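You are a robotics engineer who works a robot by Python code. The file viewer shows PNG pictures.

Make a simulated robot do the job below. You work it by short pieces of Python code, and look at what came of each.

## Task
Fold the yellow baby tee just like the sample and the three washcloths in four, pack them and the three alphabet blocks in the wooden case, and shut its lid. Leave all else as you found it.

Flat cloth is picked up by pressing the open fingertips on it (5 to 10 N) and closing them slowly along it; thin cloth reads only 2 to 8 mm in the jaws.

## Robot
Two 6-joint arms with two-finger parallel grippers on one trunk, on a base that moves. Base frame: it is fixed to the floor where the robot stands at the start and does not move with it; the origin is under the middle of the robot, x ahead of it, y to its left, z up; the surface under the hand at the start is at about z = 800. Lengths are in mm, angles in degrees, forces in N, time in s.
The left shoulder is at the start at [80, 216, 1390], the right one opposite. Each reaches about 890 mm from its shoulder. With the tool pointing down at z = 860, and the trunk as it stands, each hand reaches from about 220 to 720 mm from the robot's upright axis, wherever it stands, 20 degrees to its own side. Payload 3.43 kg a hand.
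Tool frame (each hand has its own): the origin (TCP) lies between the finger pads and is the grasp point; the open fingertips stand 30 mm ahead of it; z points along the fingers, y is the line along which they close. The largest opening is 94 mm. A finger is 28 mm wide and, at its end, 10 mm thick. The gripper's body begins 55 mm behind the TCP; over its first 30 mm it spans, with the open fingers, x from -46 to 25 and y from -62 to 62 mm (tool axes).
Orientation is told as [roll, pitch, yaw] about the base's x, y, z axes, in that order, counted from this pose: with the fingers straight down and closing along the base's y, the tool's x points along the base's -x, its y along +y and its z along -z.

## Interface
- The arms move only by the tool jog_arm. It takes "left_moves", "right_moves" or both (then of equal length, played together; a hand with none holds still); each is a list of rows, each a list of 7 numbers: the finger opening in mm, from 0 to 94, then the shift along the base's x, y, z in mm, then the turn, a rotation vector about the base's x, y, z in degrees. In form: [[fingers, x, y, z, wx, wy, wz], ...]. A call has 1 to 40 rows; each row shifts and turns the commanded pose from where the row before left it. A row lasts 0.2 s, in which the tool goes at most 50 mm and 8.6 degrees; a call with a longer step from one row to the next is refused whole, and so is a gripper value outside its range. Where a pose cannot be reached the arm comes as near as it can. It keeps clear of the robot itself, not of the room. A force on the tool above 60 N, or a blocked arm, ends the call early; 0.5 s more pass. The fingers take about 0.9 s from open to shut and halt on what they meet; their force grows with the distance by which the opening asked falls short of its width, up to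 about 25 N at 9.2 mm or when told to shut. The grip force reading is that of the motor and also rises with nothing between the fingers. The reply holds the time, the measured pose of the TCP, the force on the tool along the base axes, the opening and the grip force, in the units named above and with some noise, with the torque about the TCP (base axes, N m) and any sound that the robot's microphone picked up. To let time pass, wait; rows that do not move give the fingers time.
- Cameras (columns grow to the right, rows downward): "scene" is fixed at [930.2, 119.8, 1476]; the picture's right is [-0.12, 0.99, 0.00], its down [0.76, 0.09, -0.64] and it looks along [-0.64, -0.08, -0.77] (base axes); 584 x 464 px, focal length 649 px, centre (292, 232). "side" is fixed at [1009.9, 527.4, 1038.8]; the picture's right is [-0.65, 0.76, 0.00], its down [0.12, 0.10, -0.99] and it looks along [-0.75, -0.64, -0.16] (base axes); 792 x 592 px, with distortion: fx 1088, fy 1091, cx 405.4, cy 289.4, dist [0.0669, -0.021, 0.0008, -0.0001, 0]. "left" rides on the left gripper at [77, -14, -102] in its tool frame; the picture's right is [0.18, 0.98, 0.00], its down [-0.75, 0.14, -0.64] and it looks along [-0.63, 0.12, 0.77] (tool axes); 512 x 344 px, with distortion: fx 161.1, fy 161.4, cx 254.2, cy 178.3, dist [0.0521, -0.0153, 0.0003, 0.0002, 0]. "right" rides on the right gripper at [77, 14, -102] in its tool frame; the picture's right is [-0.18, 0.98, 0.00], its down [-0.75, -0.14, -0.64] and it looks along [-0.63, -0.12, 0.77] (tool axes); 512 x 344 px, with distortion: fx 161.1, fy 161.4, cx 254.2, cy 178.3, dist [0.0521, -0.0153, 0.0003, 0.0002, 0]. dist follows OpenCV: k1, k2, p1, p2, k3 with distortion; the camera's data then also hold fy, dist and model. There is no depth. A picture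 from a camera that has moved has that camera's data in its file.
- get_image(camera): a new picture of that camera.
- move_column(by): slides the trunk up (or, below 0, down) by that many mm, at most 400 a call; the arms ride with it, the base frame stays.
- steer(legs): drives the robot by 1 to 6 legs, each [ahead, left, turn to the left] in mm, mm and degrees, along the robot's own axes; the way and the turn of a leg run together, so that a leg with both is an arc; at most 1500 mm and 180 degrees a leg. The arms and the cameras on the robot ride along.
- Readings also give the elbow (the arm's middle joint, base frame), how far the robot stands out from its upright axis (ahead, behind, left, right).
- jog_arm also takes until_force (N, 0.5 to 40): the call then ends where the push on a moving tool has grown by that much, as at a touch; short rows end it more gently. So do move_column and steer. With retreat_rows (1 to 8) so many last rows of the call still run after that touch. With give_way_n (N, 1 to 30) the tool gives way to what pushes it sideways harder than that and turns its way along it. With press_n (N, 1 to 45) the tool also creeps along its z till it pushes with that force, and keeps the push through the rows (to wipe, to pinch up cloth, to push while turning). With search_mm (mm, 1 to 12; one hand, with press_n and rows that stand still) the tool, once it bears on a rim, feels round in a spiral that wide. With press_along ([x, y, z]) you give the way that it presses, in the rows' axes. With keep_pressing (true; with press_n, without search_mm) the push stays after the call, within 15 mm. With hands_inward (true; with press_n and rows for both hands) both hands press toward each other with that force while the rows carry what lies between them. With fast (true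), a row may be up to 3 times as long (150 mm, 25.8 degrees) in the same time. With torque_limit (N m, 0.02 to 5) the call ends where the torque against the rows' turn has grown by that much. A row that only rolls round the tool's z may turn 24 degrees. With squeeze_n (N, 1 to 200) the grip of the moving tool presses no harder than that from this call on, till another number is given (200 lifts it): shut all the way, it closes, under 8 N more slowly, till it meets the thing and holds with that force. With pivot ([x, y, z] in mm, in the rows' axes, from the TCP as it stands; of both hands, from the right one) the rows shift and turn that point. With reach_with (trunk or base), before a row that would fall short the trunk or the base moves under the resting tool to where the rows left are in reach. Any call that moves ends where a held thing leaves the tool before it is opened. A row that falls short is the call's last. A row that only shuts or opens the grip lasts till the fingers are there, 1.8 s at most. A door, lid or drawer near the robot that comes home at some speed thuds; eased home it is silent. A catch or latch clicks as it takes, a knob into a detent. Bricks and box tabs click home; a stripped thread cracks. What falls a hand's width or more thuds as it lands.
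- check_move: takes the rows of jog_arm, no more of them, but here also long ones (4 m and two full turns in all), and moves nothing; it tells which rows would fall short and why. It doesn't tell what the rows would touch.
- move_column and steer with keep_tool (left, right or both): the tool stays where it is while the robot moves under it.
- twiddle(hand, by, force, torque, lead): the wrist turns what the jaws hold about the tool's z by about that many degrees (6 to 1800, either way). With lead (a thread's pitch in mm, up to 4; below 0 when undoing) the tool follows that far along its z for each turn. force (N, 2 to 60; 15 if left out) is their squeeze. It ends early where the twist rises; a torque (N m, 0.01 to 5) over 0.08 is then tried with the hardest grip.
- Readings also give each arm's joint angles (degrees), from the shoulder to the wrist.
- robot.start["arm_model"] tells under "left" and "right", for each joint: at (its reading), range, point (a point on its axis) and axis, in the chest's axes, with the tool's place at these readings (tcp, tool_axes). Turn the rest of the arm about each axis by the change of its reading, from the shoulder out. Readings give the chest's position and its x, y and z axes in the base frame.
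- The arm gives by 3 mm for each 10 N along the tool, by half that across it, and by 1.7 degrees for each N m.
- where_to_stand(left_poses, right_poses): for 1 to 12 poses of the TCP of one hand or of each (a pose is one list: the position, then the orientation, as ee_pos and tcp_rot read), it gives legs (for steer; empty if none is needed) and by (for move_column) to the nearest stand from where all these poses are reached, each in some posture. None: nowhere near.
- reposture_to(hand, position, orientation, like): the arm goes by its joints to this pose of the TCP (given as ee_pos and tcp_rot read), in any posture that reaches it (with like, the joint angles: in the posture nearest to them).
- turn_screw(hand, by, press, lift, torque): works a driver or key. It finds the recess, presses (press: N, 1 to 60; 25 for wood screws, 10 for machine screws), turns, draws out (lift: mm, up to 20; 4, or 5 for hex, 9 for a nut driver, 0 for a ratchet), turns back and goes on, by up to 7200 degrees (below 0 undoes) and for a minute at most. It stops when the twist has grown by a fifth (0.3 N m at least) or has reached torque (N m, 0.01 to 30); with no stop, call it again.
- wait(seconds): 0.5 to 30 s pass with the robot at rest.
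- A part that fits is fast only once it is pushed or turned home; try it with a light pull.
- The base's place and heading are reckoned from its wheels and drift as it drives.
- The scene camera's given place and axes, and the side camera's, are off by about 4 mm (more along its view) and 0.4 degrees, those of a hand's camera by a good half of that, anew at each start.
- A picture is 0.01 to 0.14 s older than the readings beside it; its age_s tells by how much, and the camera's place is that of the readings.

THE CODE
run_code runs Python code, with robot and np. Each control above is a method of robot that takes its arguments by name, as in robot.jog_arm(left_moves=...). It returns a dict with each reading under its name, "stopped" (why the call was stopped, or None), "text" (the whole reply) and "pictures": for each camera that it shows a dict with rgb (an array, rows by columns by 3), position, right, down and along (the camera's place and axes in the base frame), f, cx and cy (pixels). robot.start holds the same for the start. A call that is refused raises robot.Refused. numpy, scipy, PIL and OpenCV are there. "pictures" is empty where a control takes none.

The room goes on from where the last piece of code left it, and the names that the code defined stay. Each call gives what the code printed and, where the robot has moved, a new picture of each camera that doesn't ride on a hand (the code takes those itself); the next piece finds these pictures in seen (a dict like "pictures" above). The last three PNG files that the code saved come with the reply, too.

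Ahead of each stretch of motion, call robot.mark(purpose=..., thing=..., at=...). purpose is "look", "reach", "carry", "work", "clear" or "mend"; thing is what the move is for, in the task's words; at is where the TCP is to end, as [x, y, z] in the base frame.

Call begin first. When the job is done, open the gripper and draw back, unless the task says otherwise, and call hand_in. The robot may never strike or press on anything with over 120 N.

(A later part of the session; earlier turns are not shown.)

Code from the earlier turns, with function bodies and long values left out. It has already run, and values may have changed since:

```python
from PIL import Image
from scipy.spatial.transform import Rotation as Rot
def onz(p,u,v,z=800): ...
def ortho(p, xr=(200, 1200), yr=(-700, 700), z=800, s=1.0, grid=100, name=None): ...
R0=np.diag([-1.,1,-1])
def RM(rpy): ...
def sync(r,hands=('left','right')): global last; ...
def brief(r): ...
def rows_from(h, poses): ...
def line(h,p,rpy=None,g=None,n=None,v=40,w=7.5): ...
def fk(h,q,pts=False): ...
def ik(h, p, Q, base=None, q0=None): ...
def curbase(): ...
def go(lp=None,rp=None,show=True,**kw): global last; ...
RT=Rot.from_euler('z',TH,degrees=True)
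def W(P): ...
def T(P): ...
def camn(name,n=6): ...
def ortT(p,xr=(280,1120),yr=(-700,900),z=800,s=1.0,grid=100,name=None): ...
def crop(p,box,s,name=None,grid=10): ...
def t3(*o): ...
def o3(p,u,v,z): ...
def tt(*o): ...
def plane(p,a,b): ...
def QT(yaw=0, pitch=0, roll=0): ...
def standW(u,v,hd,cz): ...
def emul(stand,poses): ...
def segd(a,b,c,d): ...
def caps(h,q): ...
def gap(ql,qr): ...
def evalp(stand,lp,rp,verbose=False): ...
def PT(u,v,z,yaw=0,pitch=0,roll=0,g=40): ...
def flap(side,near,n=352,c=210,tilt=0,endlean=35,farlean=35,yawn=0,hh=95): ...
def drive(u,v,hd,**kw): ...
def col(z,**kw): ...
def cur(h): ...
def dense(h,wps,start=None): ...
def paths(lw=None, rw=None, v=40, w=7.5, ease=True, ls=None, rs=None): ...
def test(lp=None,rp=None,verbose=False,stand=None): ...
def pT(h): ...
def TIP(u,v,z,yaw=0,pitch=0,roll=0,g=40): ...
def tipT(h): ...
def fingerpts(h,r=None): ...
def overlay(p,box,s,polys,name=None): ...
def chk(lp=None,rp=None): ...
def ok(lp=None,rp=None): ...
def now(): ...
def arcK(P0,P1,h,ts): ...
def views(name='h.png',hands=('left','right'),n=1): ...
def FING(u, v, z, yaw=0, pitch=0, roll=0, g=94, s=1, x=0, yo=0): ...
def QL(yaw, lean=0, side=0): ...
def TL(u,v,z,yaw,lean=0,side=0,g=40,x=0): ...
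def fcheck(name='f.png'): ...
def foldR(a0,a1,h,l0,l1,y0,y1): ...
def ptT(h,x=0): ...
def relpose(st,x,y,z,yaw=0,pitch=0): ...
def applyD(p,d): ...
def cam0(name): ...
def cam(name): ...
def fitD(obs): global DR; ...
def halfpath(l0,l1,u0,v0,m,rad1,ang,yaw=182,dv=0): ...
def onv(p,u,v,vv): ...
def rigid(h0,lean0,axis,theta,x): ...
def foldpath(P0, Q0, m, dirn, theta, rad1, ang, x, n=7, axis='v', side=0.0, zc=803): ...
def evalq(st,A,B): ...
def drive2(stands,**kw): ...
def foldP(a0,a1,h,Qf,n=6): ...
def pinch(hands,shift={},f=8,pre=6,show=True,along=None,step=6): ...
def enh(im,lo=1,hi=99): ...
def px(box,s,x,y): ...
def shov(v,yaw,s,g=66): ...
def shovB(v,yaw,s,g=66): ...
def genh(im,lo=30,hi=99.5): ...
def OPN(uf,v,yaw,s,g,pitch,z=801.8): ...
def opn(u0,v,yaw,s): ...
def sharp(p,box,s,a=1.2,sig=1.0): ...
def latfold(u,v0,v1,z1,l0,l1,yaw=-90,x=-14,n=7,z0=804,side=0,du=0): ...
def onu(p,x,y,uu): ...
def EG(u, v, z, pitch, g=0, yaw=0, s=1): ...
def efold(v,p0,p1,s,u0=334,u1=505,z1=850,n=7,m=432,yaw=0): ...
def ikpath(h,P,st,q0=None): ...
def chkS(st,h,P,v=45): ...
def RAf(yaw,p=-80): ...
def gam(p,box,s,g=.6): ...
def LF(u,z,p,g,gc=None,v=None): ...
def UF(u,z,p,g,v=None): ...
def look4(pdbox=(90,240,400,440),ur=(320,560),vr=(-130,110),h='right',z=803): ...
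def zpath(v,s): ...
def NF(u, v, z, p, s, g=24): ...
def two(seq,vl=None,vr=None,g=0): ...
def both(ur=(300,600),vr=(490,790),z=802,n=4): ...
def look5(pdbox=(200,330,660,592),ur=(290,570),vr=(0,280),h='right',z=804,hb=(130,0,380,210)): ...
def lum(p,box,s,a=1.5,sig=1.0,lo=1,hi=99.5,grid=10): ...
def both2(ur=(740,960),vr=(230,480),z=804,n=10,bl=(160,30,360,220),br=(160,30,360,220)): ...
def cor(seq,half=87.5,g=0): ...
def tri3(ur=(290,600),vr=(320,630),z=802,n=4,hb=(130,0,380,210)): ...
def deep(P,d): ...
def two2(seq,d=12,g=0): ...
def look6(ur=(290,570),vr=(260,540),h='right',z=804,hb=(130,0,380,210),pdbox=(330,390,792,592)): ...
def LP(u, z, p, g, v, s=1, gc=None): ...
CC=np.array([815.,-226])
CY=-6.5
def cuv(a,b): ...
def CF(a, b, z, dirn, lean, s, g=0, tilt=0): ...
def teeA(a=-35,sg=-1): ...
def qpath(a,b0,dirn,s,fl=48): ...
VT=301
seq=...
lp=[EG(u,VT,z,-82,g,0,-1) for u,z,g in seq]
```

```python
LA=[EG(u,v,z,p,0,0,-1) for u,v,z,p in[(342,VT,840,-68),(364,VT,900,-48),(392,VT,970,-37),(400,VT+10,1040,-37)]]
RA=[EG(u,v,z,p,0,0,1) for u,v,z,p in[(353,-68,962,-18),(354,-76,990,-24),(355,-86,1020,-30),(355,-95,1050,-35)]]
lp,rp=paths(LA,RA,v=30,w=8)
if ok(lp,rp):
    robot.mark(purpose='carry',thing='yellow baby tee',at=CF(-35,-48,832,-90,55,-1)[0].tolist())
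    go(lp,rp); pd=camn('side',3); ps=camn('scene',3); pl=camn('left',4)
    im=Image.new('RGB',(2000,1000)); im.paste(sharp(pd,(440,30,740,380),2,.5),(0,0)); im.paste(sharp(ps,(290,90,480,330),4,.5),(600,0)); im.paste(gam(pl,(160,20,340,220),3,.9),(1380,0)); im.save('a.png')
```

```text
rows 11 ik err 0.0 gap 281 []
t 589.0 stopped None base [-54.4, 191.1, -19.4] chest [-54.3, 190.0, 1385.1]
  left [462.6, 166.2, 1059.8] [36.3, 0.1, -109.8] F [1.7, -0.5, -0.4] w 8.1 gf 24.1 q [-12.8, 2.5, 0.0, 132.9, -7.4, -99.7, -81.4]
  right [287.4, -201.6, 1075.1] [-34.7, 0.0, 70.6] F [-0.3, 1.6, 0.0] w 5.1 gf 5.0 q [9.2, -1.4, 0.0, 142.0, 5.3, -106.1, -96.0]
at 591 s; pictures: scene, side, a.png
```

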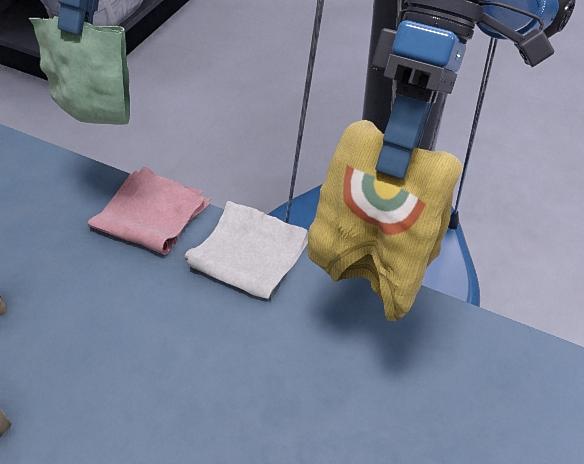

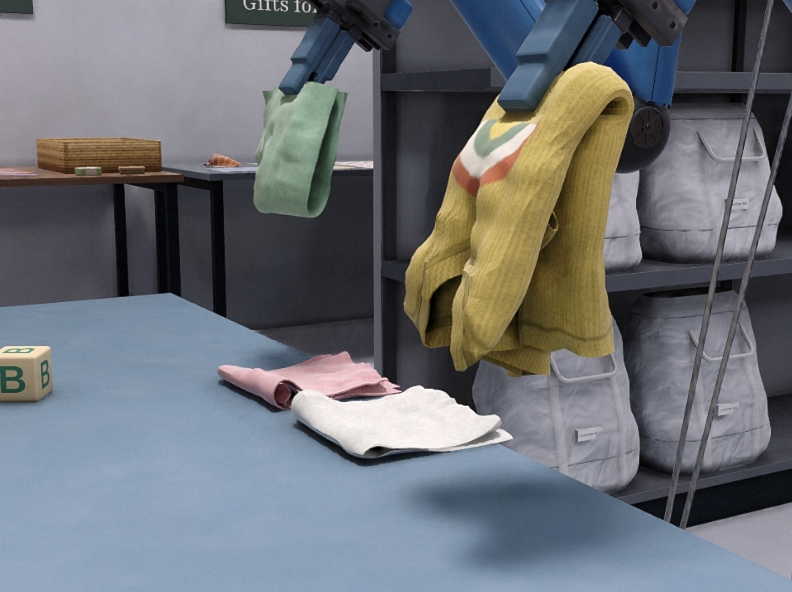

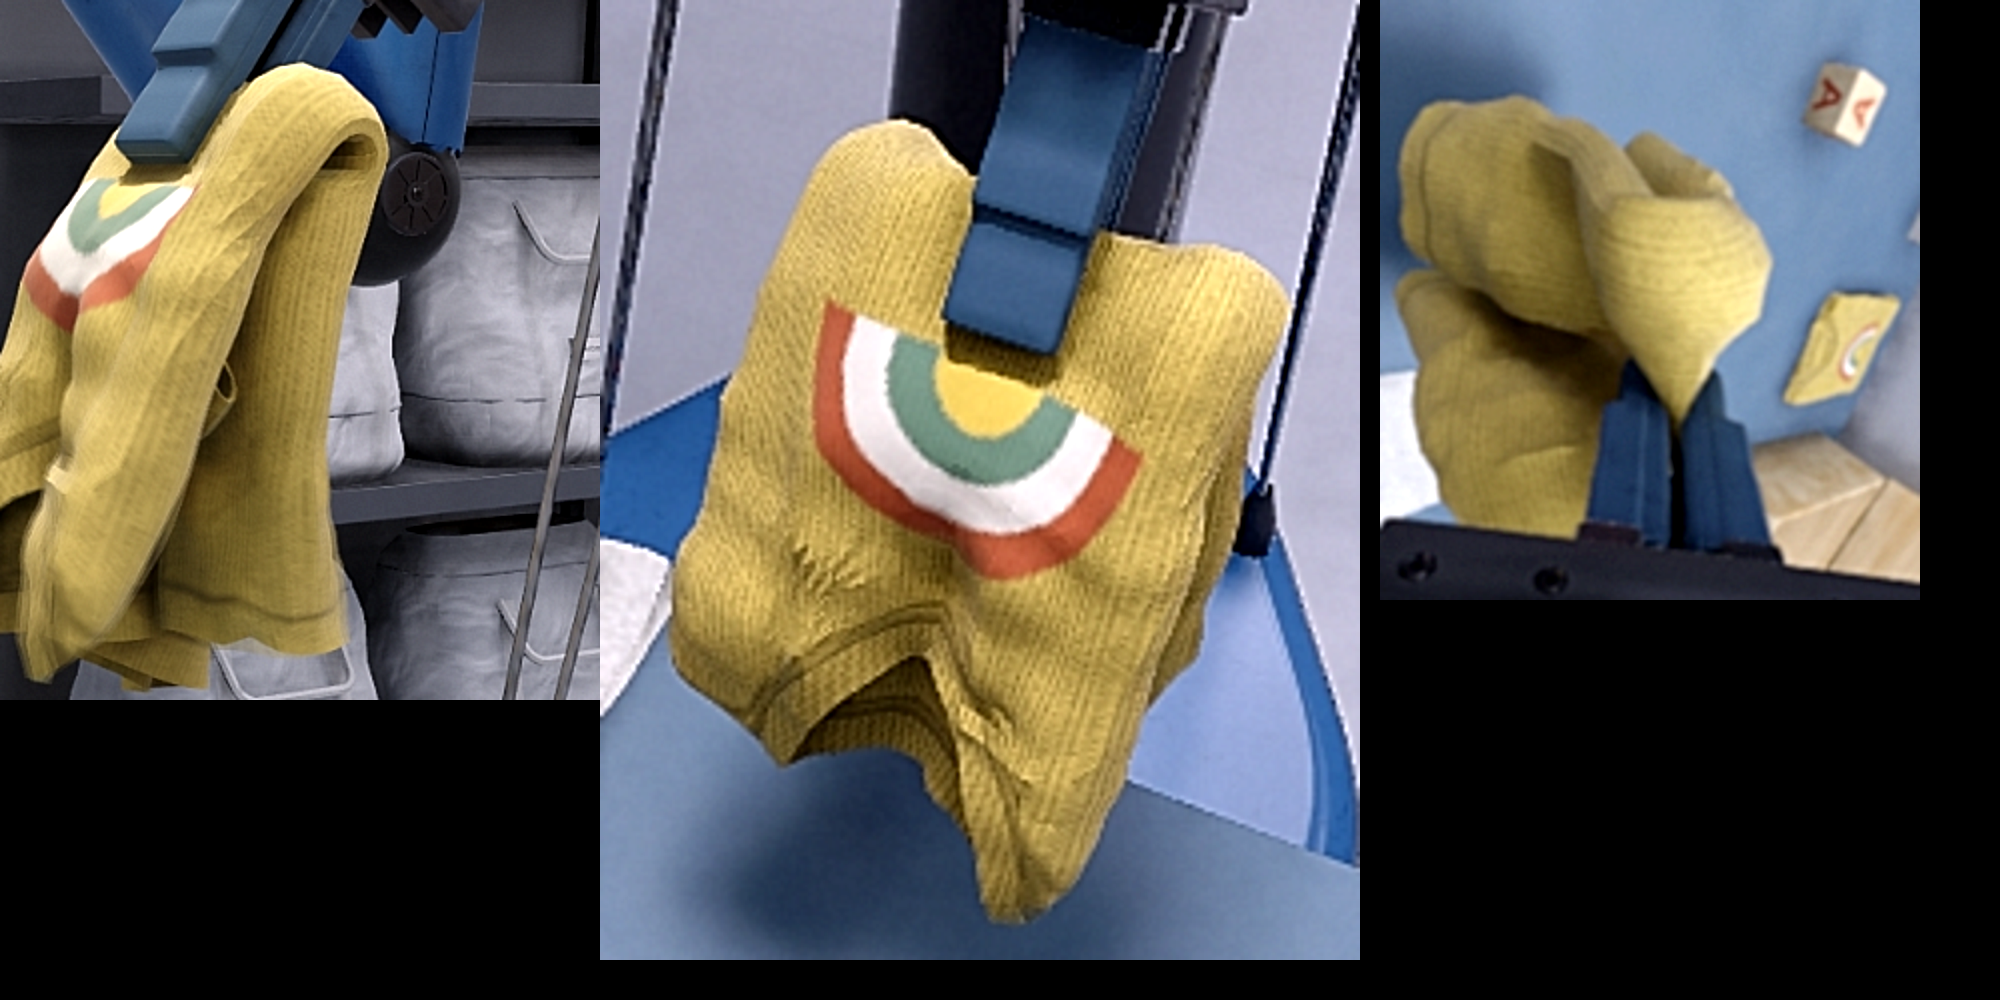

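```python
print(tt((pd,460,370),(ps,395.5,320)),onv(pd,612,352,383),onv(pd,548,374,300),onv(pd,405,300,232))
LA=[EG(425,300,1100,-42,0,-14,-1)]; RA=[EG(345,-150,1062,-37,0,6,1)]
lp,rp=paths(LA,RA,v=26,w=8)
if ok(lp,rp):
    go(lp,rp,show=False); drive(128,-130,-8); print(tipT('left'),tipT('right'))
    pl=camn('left',6); pr=camn('right',6)
    im=Image.new('RGB',(1536,2064)); im.paste(Image.fromarray(pl['rgb']).resize((1536,1032),Image.BICUBIC),(0,0)); im.paste(Image.fromarray(pr['rgb']).resize((1536,1032),Image.BICUBIC),(0,1032)); im.save('h.png')
```

```text
(array([468., 362., 904.]), [2.0, 2.0]) [384.2 383.  908.1] [364.  300.  875.6] [428.8 232.  918.3]
rows 4 ik err 0.0 gap 316 []
t 595.9 stopped None base [80.5, -168.2, -27.2] chest [79.9, -170.9, 1385.1]
  left [607.1, -282.8, 1117.9] [41.3, 0.1, -131.5] F [1.2, -0.1, 0.8] w 8.1 gf 23.8 q [-7.6, 9.7, 0.0, 135.0, 4.5, -103.5, -94.1]
  right [327.9, -651.4, 1086.1] [-37.0, 0.2, 68.6] F [0.2, 0.5, 1.4] w 5.1 gf 5.3 q [24.9, 0.1, 0.0, 142.0, 18.7, -108.1, -109.5]
stand [ 132. -132.] -7.7
[ 685.1  -71.3 1095.4] [ 544.6 -505.3 1062.1]
at 602 s; pictures: scene, side
```

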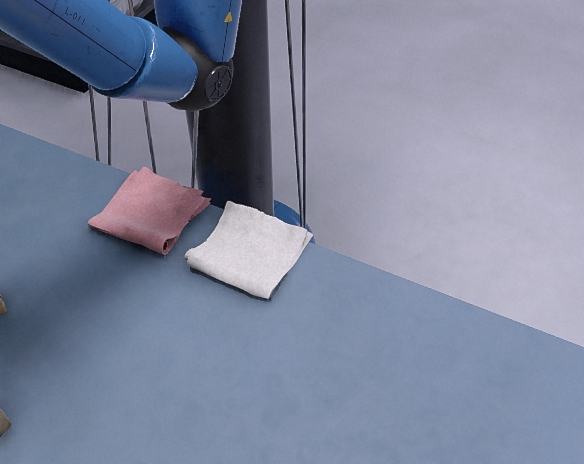

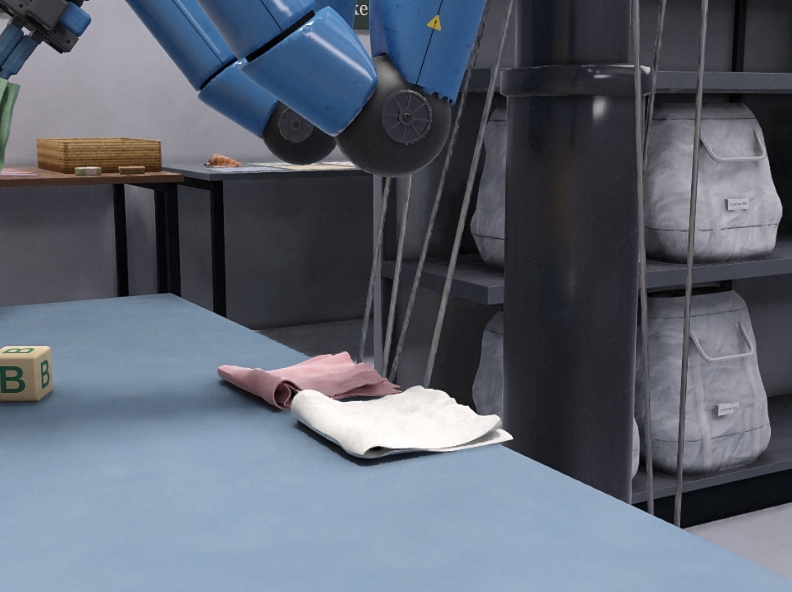

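```python
now(); print(tipT('left'),tipT('right'))
pl=camn('left',8); pr=camn('right',8); KL,KR=pl,pr
print(np.round(T(pl['position'])),np.round(T(pr['position'])))
Image.fromarray(pl['rgb']).resize((1536,1032),Image.BICUBIC).save('a.png'); Image.fromarray(pr['rgb']).resize((1536,1032),Image.BICUBIC).save('b.png')
```

```text
UTC 05 10:54
[ 685.1  -71.3 1095.4] [ 544.6 -505.3 1062.1]
[ 623.   37. 1186.] [ 450. -578. 1160.]
at 603 s; pictures: a.png, b.png
```

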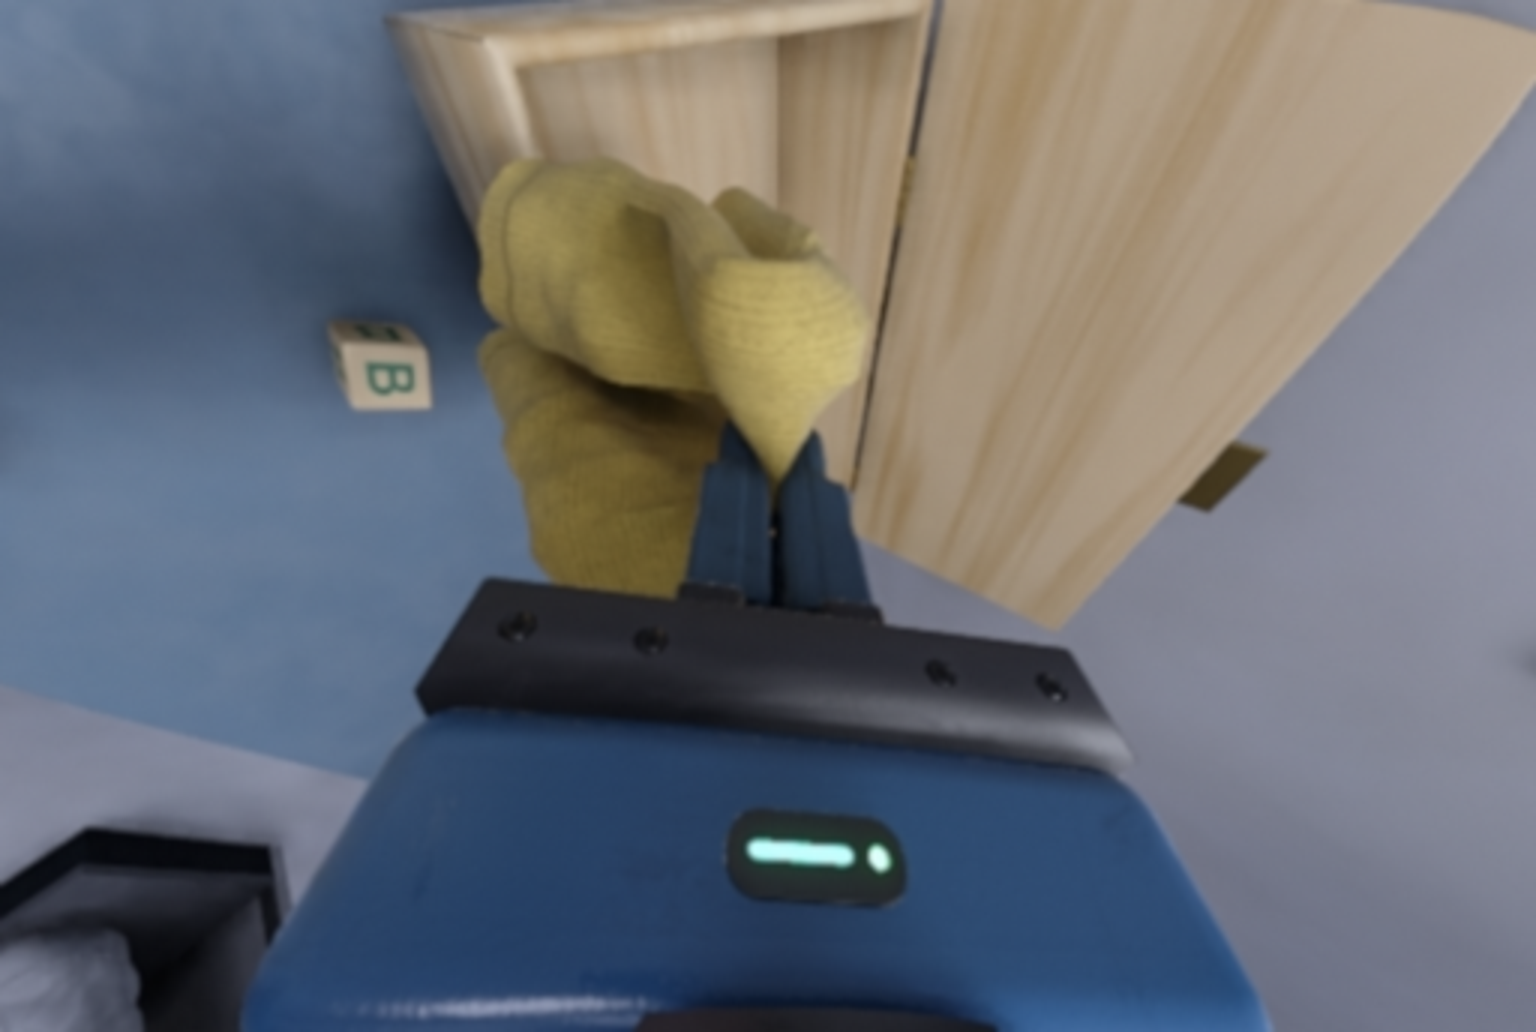

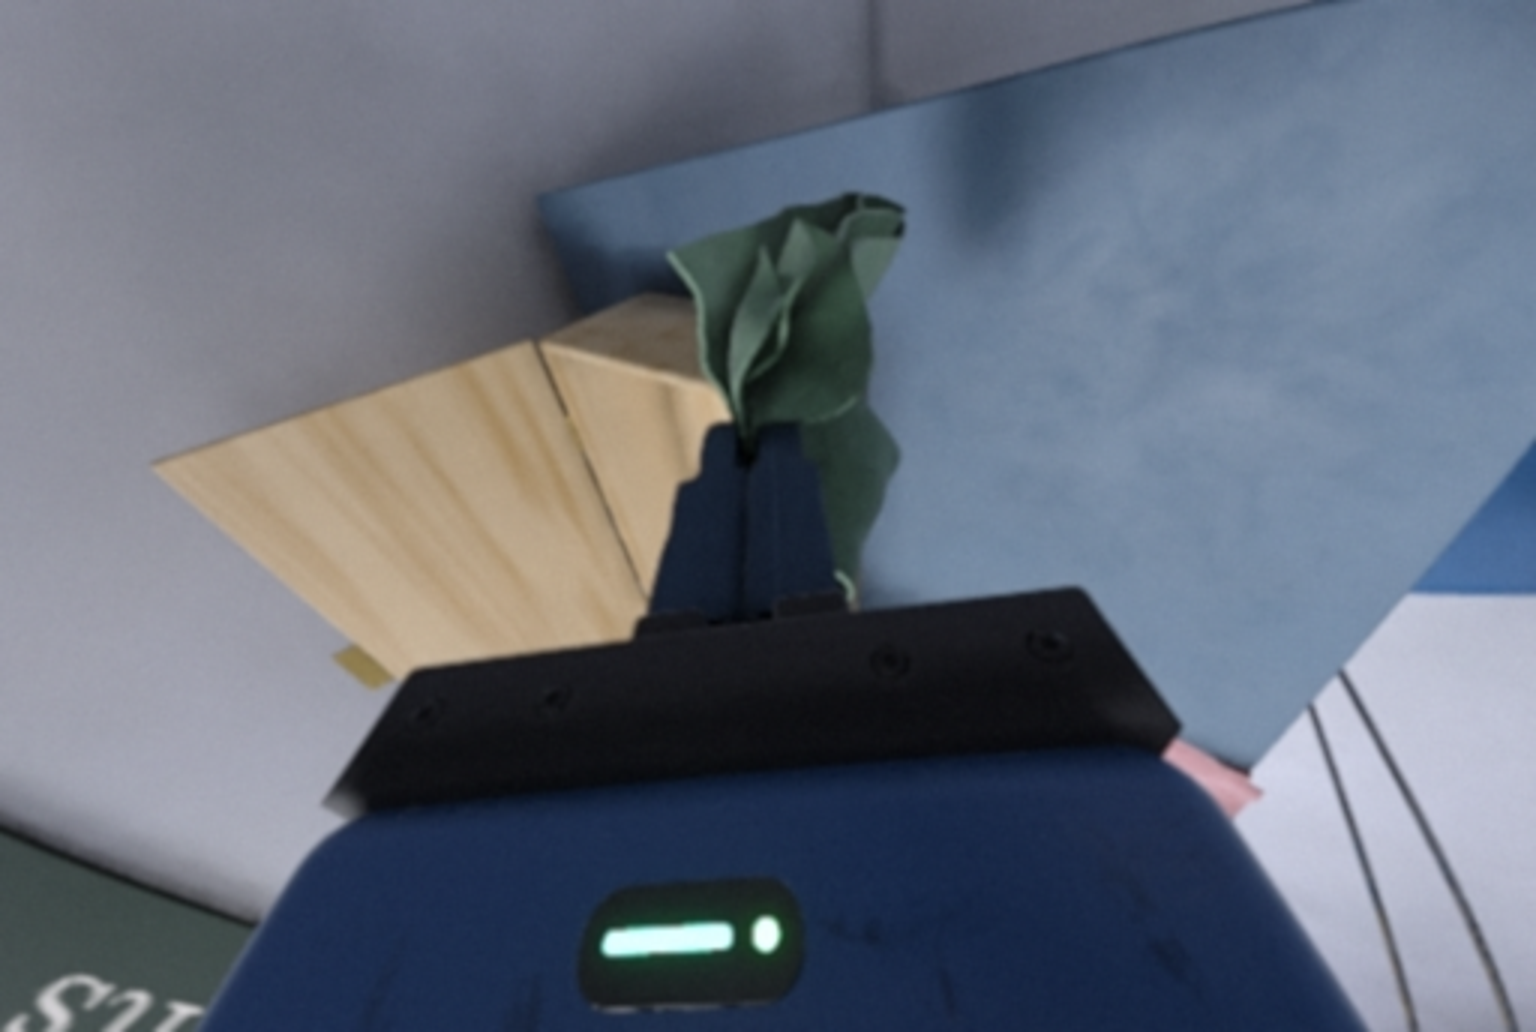

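```python
f3=lambda x,y:(x/3-.5,y/3-.5)
def L(x,y): return (KL,*f3(x,y))
def R_(x,y): return (KR,*f3(x,y))
print('lid top right',tt(L(1055,630),R_(152,465)))
print('lid bottom right',tt(L(860,537),R_(532,340)))
print('tab R top',tt(L(1212,512),R_(332,657)),'tab L top',tt(L(1268,452),R_(373,690)),'tab R base',tt(L(1178,502),R_(352,645)),'tab L base',tt(L(1235,440),R_(392,680)))
oz=lambda a,z: np.round(T(onz(*a,z=z)))
print('FL bottom',oz(L(388,20),800.5),'BR bottom',oz(R_(643,293),800.5))
for z in(920,928,936): print(z,'FL top',oz(L(487,38),z),'FL inner',oz(L(517,68),z),'left rim inner',oz(L(905,18),z),'BR top',oz(R_(541,343),z),'right rim',oz(R_(700,382),z),'back rim',oz(L(925,50),z),oz(L(852,485),z))
print('front bottom edge',oz(L(470,225),800.5),'floor/back',oz(L(779,40),812),oz(L(778,200),812))
print('B',oz(L(330,322),800.5),oz(L(410,322),800.5),[oz(L(x,y),840) for x,y in[(338,343),(427,345),(430,407),(352,408)]])
print('table',oz(R_(540,196),800.5),oz(R_(1330,3),800.5),oz(R_(1530,440),800.5),oz(R_(1255,765),800.5))
```

```text
lid top right (array([ 974., -494., 1186.]), [3.6, 3.6])
lid bottom right (array([ 913., -488.,  945.]), [7.6, 7.6])
tab R top (array([1005., -292., 1209.]), [2.4, 2.4]) tab L top (array([1010., -234., 1208.]), [3.7, 3.7]) tab R base (array([1001., -293., 1191.]), [4.3, 4.3]) tab L base (array([1007., -233., 1191.]), [4.7, 4.7])
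FL bottom [707.   5. 800.] BR bottom [ 911. -485.  800.]
920 FL top [711.   5. 920.] FL inner [717.  -5. 920.] left rim inner [951. -33. 920.] BR top [ 933. -477.  920.] right rim [ 727. -453.  920.] back rim [973. -50. 920.] [ 931. -423.  920.]
928 FL top [708.   6. 928.] FL inner [714.  -3. 928.] left rim inner [941. -31. 928.] BR top [ 916. -480.  928.] right rim [ 718. -457.  928.] back rim [962. -48. 928.] [ 922. -409.  928.]
936 FL top [705.   7. 936.] FL inner [712.  -2. 936.] left rim inner [931. -29. 936.] BR top [ 900. -483.  936.] right rim [ 708. -462.  936.] back rim [952. -45. 936.] [ 912. -395.  936.]
front bottom edge [694. -81. 800.] floor/back [947. -47. 812.] [ 935. -141.  812.]
B [ 595. -100.  800.] [ 631. -116.  800.] [array([594., -96., 840.]), array([ 630., -115.,  840.]), array([ 609., -148.,  840.]), array([ 576., -129.,  840.])]
table [1025. -581.  800.] [ 442. -571.  800.] [ 320. -398.  800.] [325. -88. 800.]
at 603 s; pictures: none, as the robot has not moved
```

```python
CC=np.array([809.5,-239]); CY=-7.
def cab(u,v):
    c,s=np.cos(np.radians(CY)),np.sin(np.radians(CY)); d=np.array([u,v])-CC; return np.round([c*d[0]+s*d[1],-s*d[0]+c*d[1]],1)
AT=-32
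PL=[(-156,985,33),(-135,962,36),(-90,945,40),(-45,915,45),(-10,880,50),(15,848,53),(24,833,54)]
st=standW(132,-132,-7.7,1230)
print(ikpath('left',[CF(AT,b,z,-90,l,-1) for b,z,l in PL],st,[0,30,0,80,0,-100,-160]))
LA=[EG(730,-190,1125,-38,0,-55,-1),CF(AT,-156,1140,-90,33,-1)]
RA=[EG(560,-515,1090,-40,0,-2,1),EG(575,-525,1115,-43,0,-2,1)]
lp,rp=paths(LA,RA,v=30,w=6.5)
ok(lp,rp); test(lp[-1:],rp[-1:],verbose=True)
```

```text
([0, 0, 0, 0, 0, 0, 2], [[-24, 59, 58, 30, -100, -145], [-22, 54, 62, 33, -99, -147], [-17, 49, 67, 39, -100, -150], [-11, 43, 69, 44, -98, -156], [-6, 40, 67, 50, -96, -163], [-3, 38, 62, 53, -93, -170], [-2, 38, 60, 54, -92, -172]])
rows 13 ik err 0.0 gap 195 []
   0 [ -24.   58.    0.   58.   30. -100. -145.] 0 [  27.    8.    0.  141.   23. -110. -107.] 0 195
rows 1 ik err 0.0 gap 195 []
at 603 s; pictures: scene, side
```

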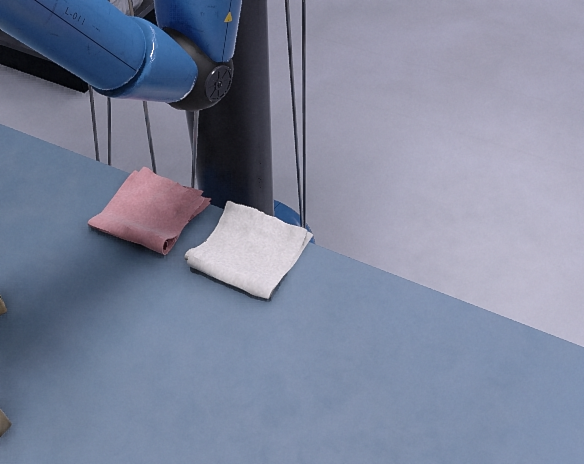

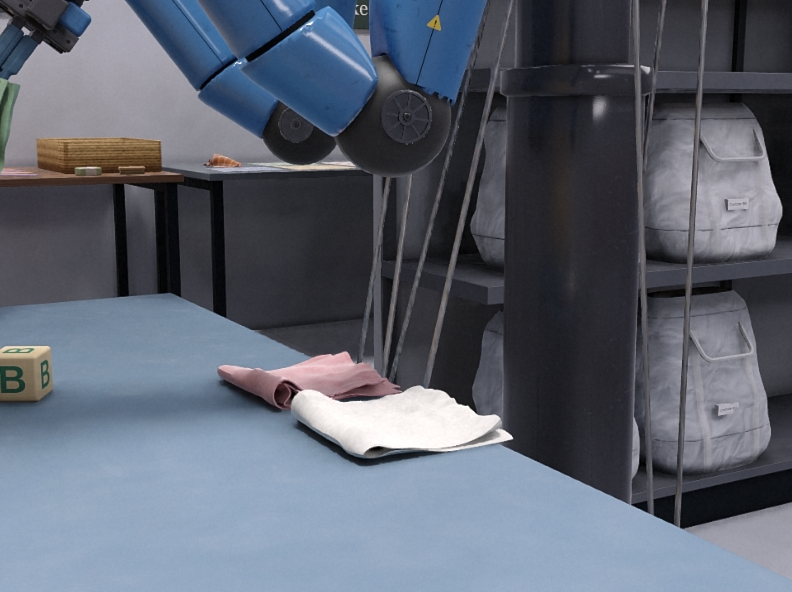

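```python
def ortC(p,ar=(-170,170),br=(-260,260),z=810,s=2,grid=20):
    q=dict(p); Rc=Rot.from_euler('z',-CY,degrees=True)
    q['position']=Rc.apply(T(p['position'])-np.r_[CC,0])
    for k in('right','down','along'): q[k]=Rc.apply(T(p[k]))
    return ortho(q,ar,br,z,s,grid,None)
def incase(h='left',z1=812,z2=928,n=6):
    p=camn(h,n); im=Image.new('RGB',(1900,1270))
    im.paste(Image.fromarray(p['rgb']).resize((1024,688),Image.BICUBIC).crop((0,0,1024,600)),(0,0))
    im.paste(ortC(p,z=z1,s=1.8),(0,610)); im.paste(ortC(p,z=z2,s=1.8),(950,610)); im.save('a.png'); return p
robot.mark(purpose='carry',thing='yellow baby tee',at=CF(AT,24,833,-90,51,-1)[0].tolist())
go(lp,rp); pl=incase('left',812,928); pr=camn('right',6); Image.fromarray(pr['rgb']).resize((1024,688),Image.BICUBIC).save('b.png')
```

```text
t 605.9 stopped None base [80.4, -168.1, -27.2] chest [79.6, -169.3, 1385.1]
  left [591.9, -604.9, 1165.3] [33.1, -0.2, 153.4] F [1.9, 0.5, 0.6] w 7.8 gf 23.6 q [-24.1, 58.5, 0.0, 58.1, 30.3, -100.0, -145.4]
  right [347.8, -678.0, 1137.7] [-42.9, 0.3, 68.7] F [-0.6, 0.6, 0.3] w 5.1 gf 5.2 q [26.9, 8.5, 0.0, 141.2, 22.9, -110.0, -107.2]
at 609 s; pictures: scene, side, a.png, b.png
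```

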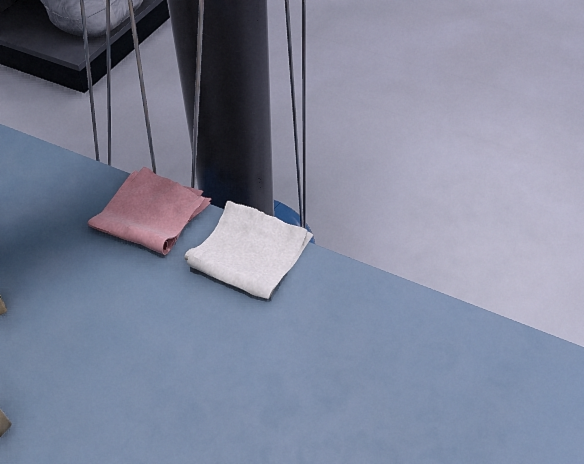

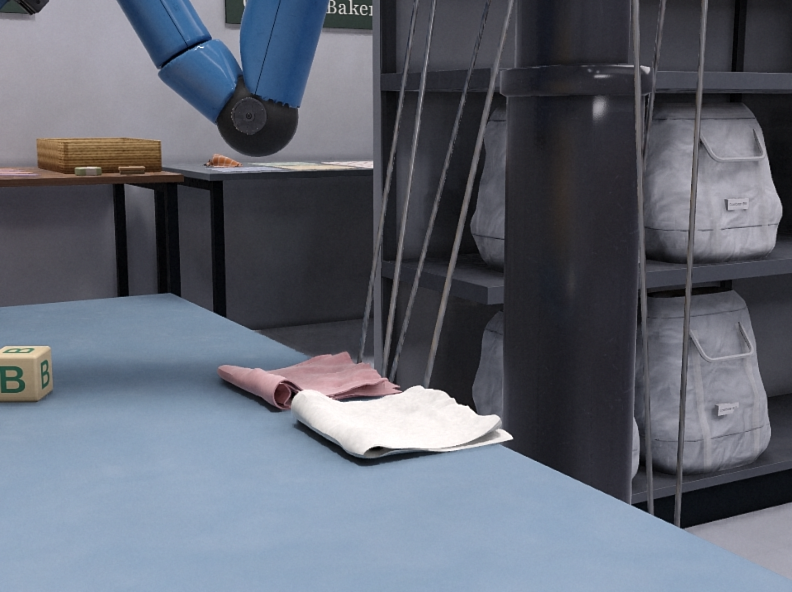

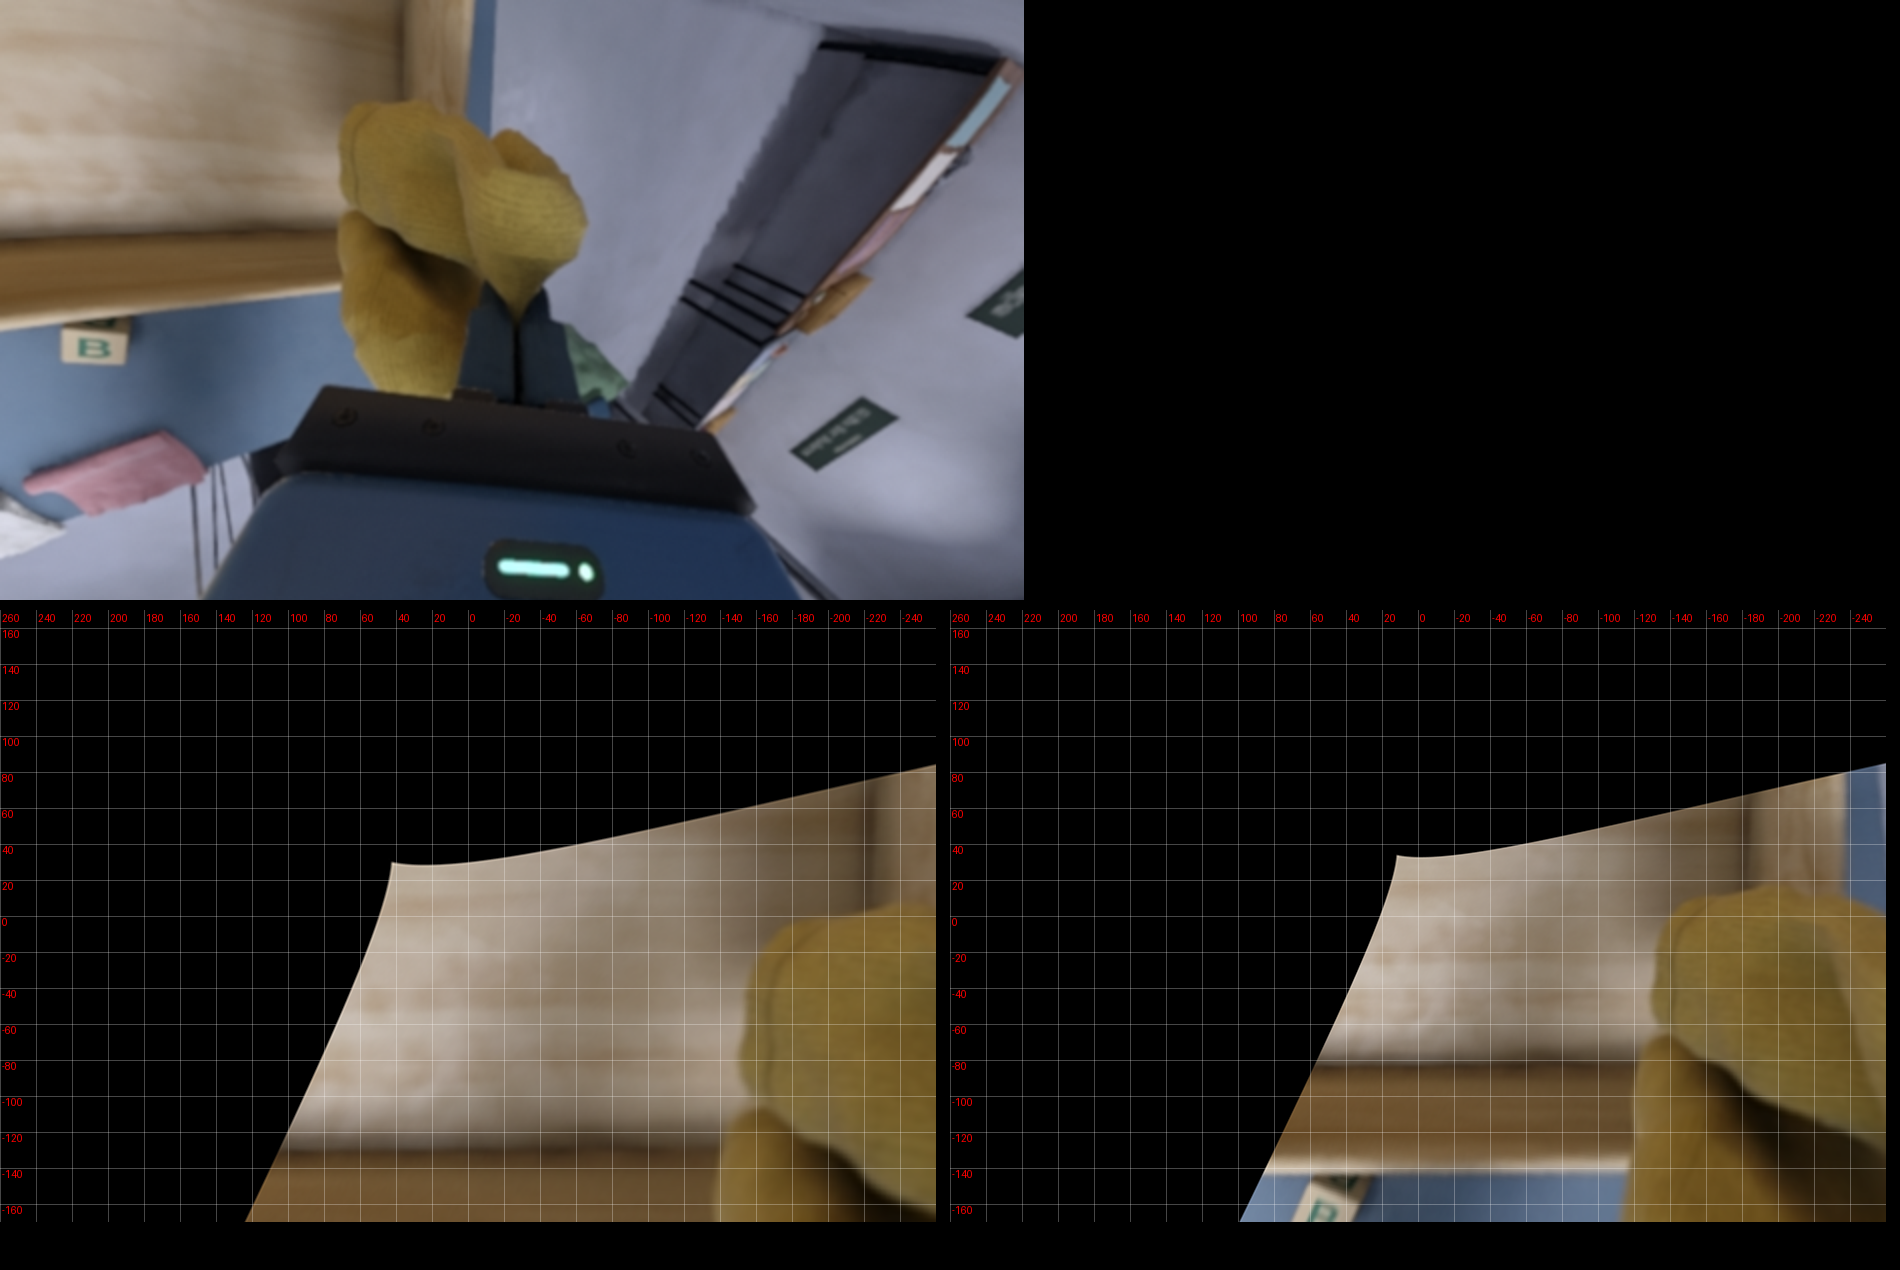

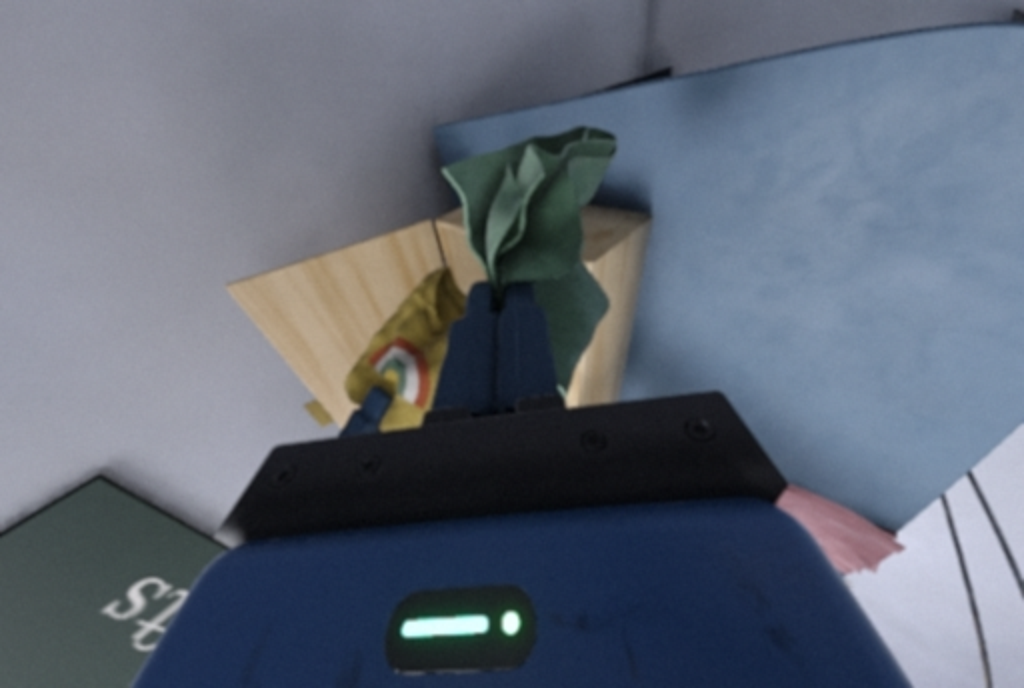

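```python
X,e=tt((pl,252,64.5),(pr,222,133.5)); print(X,e,cab(*X[:2]))
print(cab(*tipT('left')[:2]))
for z in(800.5,): print('FR bottom',cab(*T(onz(pr,325.5,107,z))[:2]))
print('FR top',cab(*T(onz(pr,295.5,131,928))[:2]),'BR top',cab(*T(onz(pr,219,109,928))[:2]))
```

```text
[ 798. -463. 1010.] [1.9, 1.9] [  15.9 -223.7]
[ -32. -156.]
FR bottom [-133.2 -232.2]
FR top [-131.6 -228.9] BR top [ 124.  -231.5]
at 609 s; pictures: none, as the robot has not moved
```

```python
lp=[CF(AT,-148,1140,-90,33,-1),CF(AT,-141,1140,-90,33,-1)]
if ok(lp,None):
    go(lp,None,show=False); r=col(1230); print(cab(*tipT('left')[:2]),tipT('left'),tipT('right'),r['left_elbow'],r['right_elbow']); pl=incase('left',812,928)
```

```text
rows 2 ik err 0.0 gap 200 []
t 612.8 stopped None base [80.5, -168.2, -27.2] chest [79.2, -169.6, 1230.6]
  left [598.4, -592.0, 1011.4] [33.1, -0.1, 153.4] F [1.5, -1.1, -0.2] w 7.8 gf 23.3 q [-22.8, 57.4, 0.0, 60.6, 30.9, -101.7, -145.6]
  right [347.3, -678.3, 983.4] [-43.0, 0.3, 68.7] F [-0.9, 1.3, 2.3] w 5.1 gf 5.0 q [26.9, 8.5, 0.0, 141.2, 22.9, -110.0, -107.2]
[ -33.  -140.6] [ 759.6 -374.5  986.3] [ 574.2 -524.2  961.5] [458.0, -264.0, 1067.0] [105.0, -471.0, 878.0]
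at 614 s; pictures: scene, side, a.png
```

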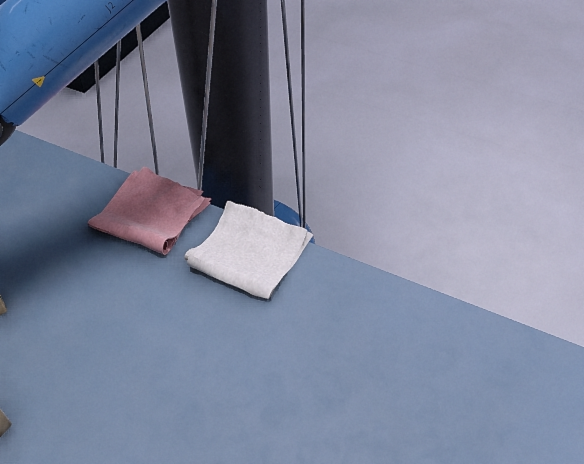

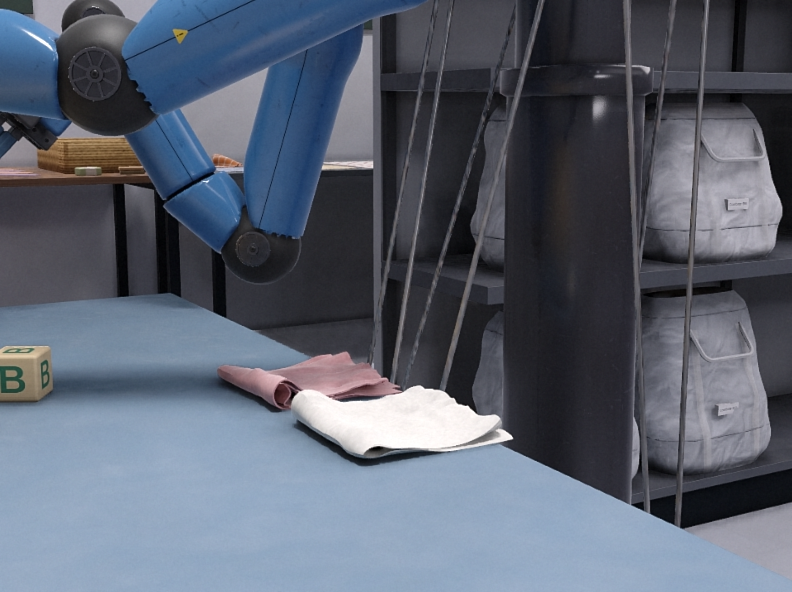

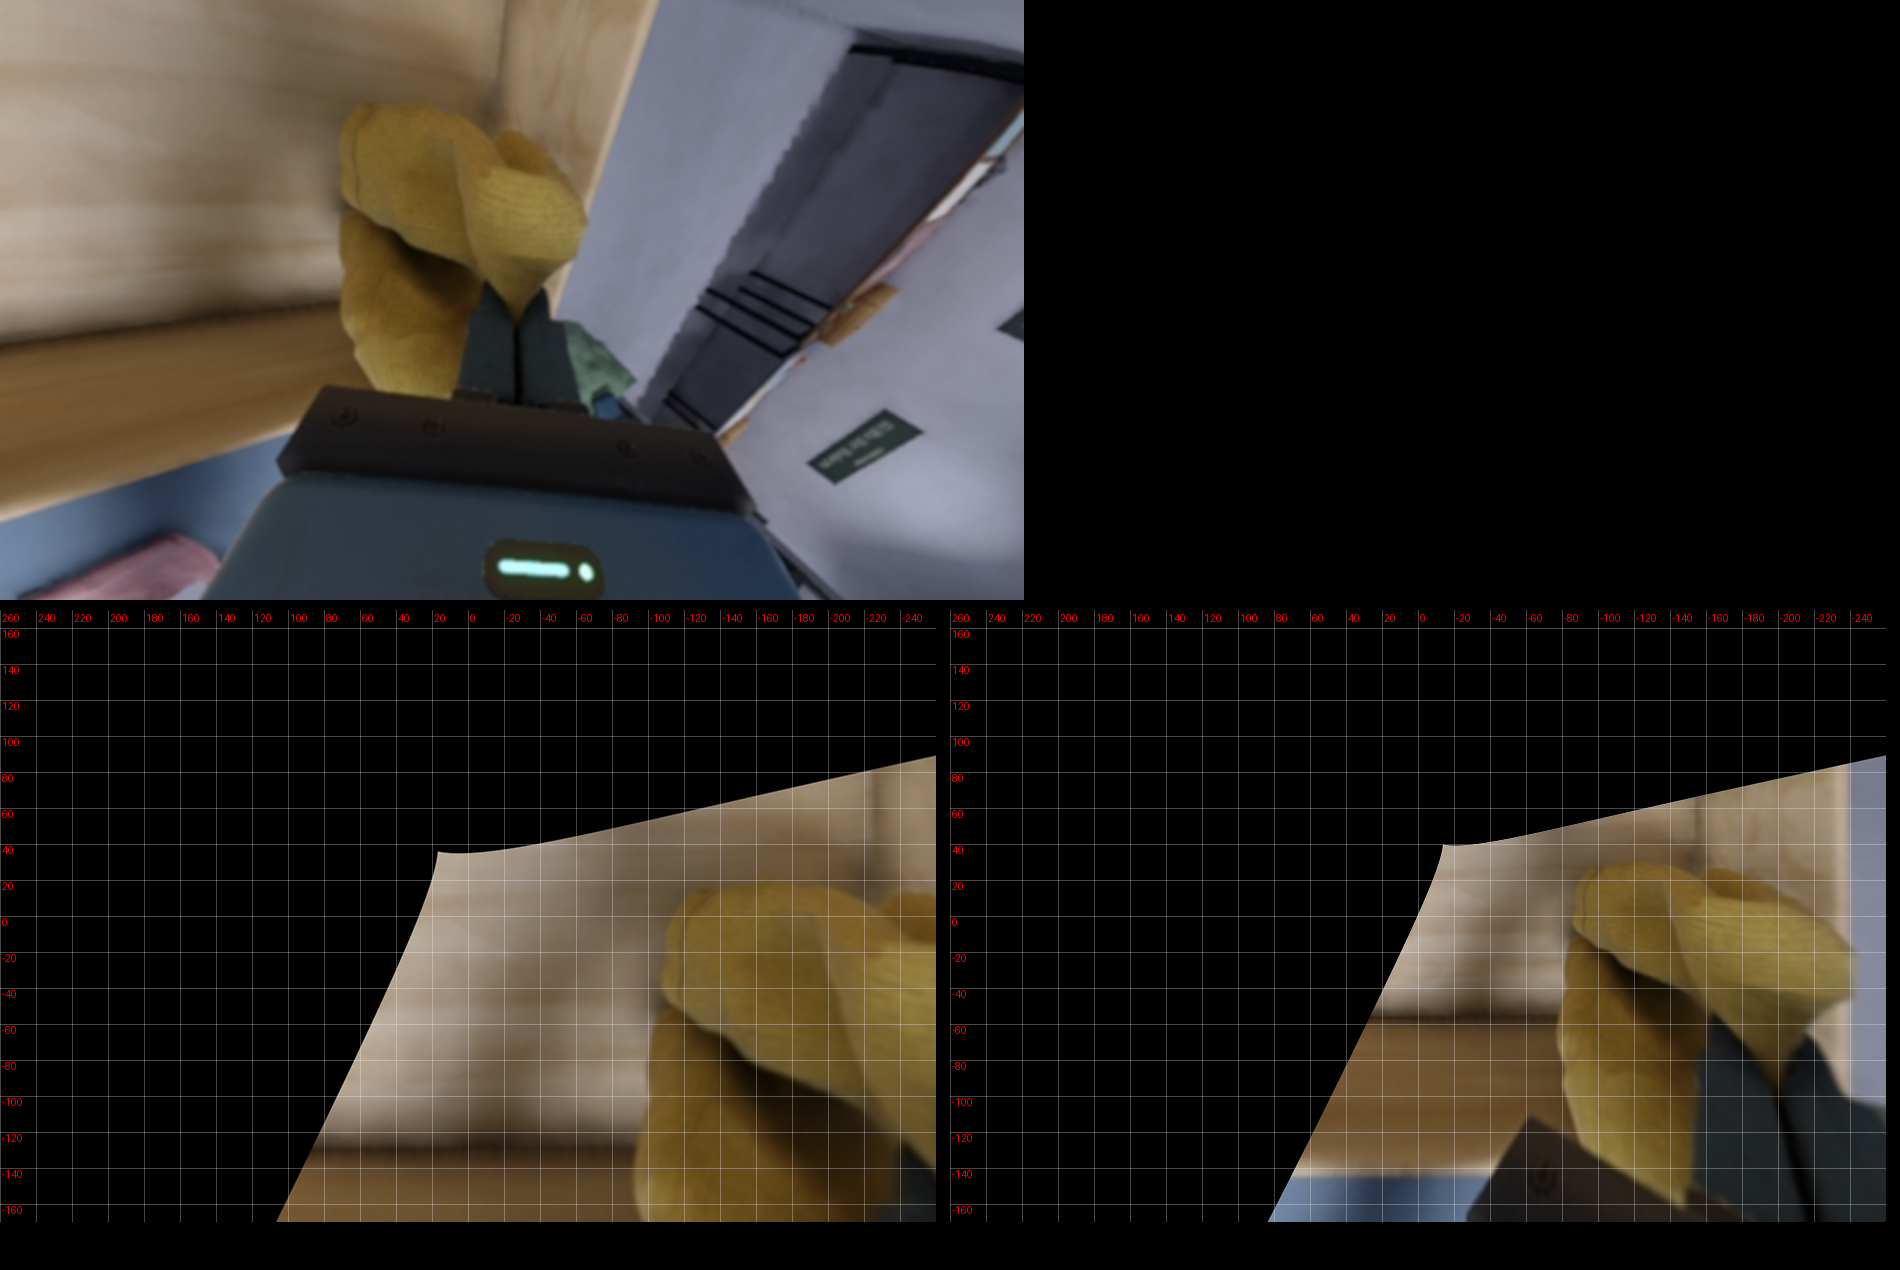

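```python
PA=[CF(AT,b,z,-90,l,-1) for b,z,l in[(-124,964,36),(-80,946,40),(-40,920,44)]]
PB=[CF(AT,b,z,d,l,-1) for b,z,d,l in[(-2,884,-90,48),(24,851,-89,50),(34,836,-88.5,51)]]
lp,_=paths(PA,None,v=22); l2,_=paths(PB,None,v=20,ls=PA[-1])
if ok(lp+l2,None):
    go(lp,None); pl=incase('left',815,928)
```

```text
rows 14 ik err 0.0 gap 210 []
t 616.1 stopped None base [80.5, -168.1, -27.2] chest [79.6, -169.8, 1230.6]
  left [646.4, -498.2, 940.2] [43.9, 0.2, 153.6] F [0.2, -0.8, 1.6] w 7.8 gf 23.8 q [-10.5, 43.6, 0.0, 70.4, 43.5, -99.5, -155.6]
  right [347.3, -678.5, 982.5] [-42.9, 0.3, 68.7] F [-1.7, 1.0, 0.9] w 5.1 gf 5.6 q [26.9, 8.4, 0.0, 141.2, 22.9, -109.9, -107.2]
at 619 s; pictures: scene, side, a.png
```

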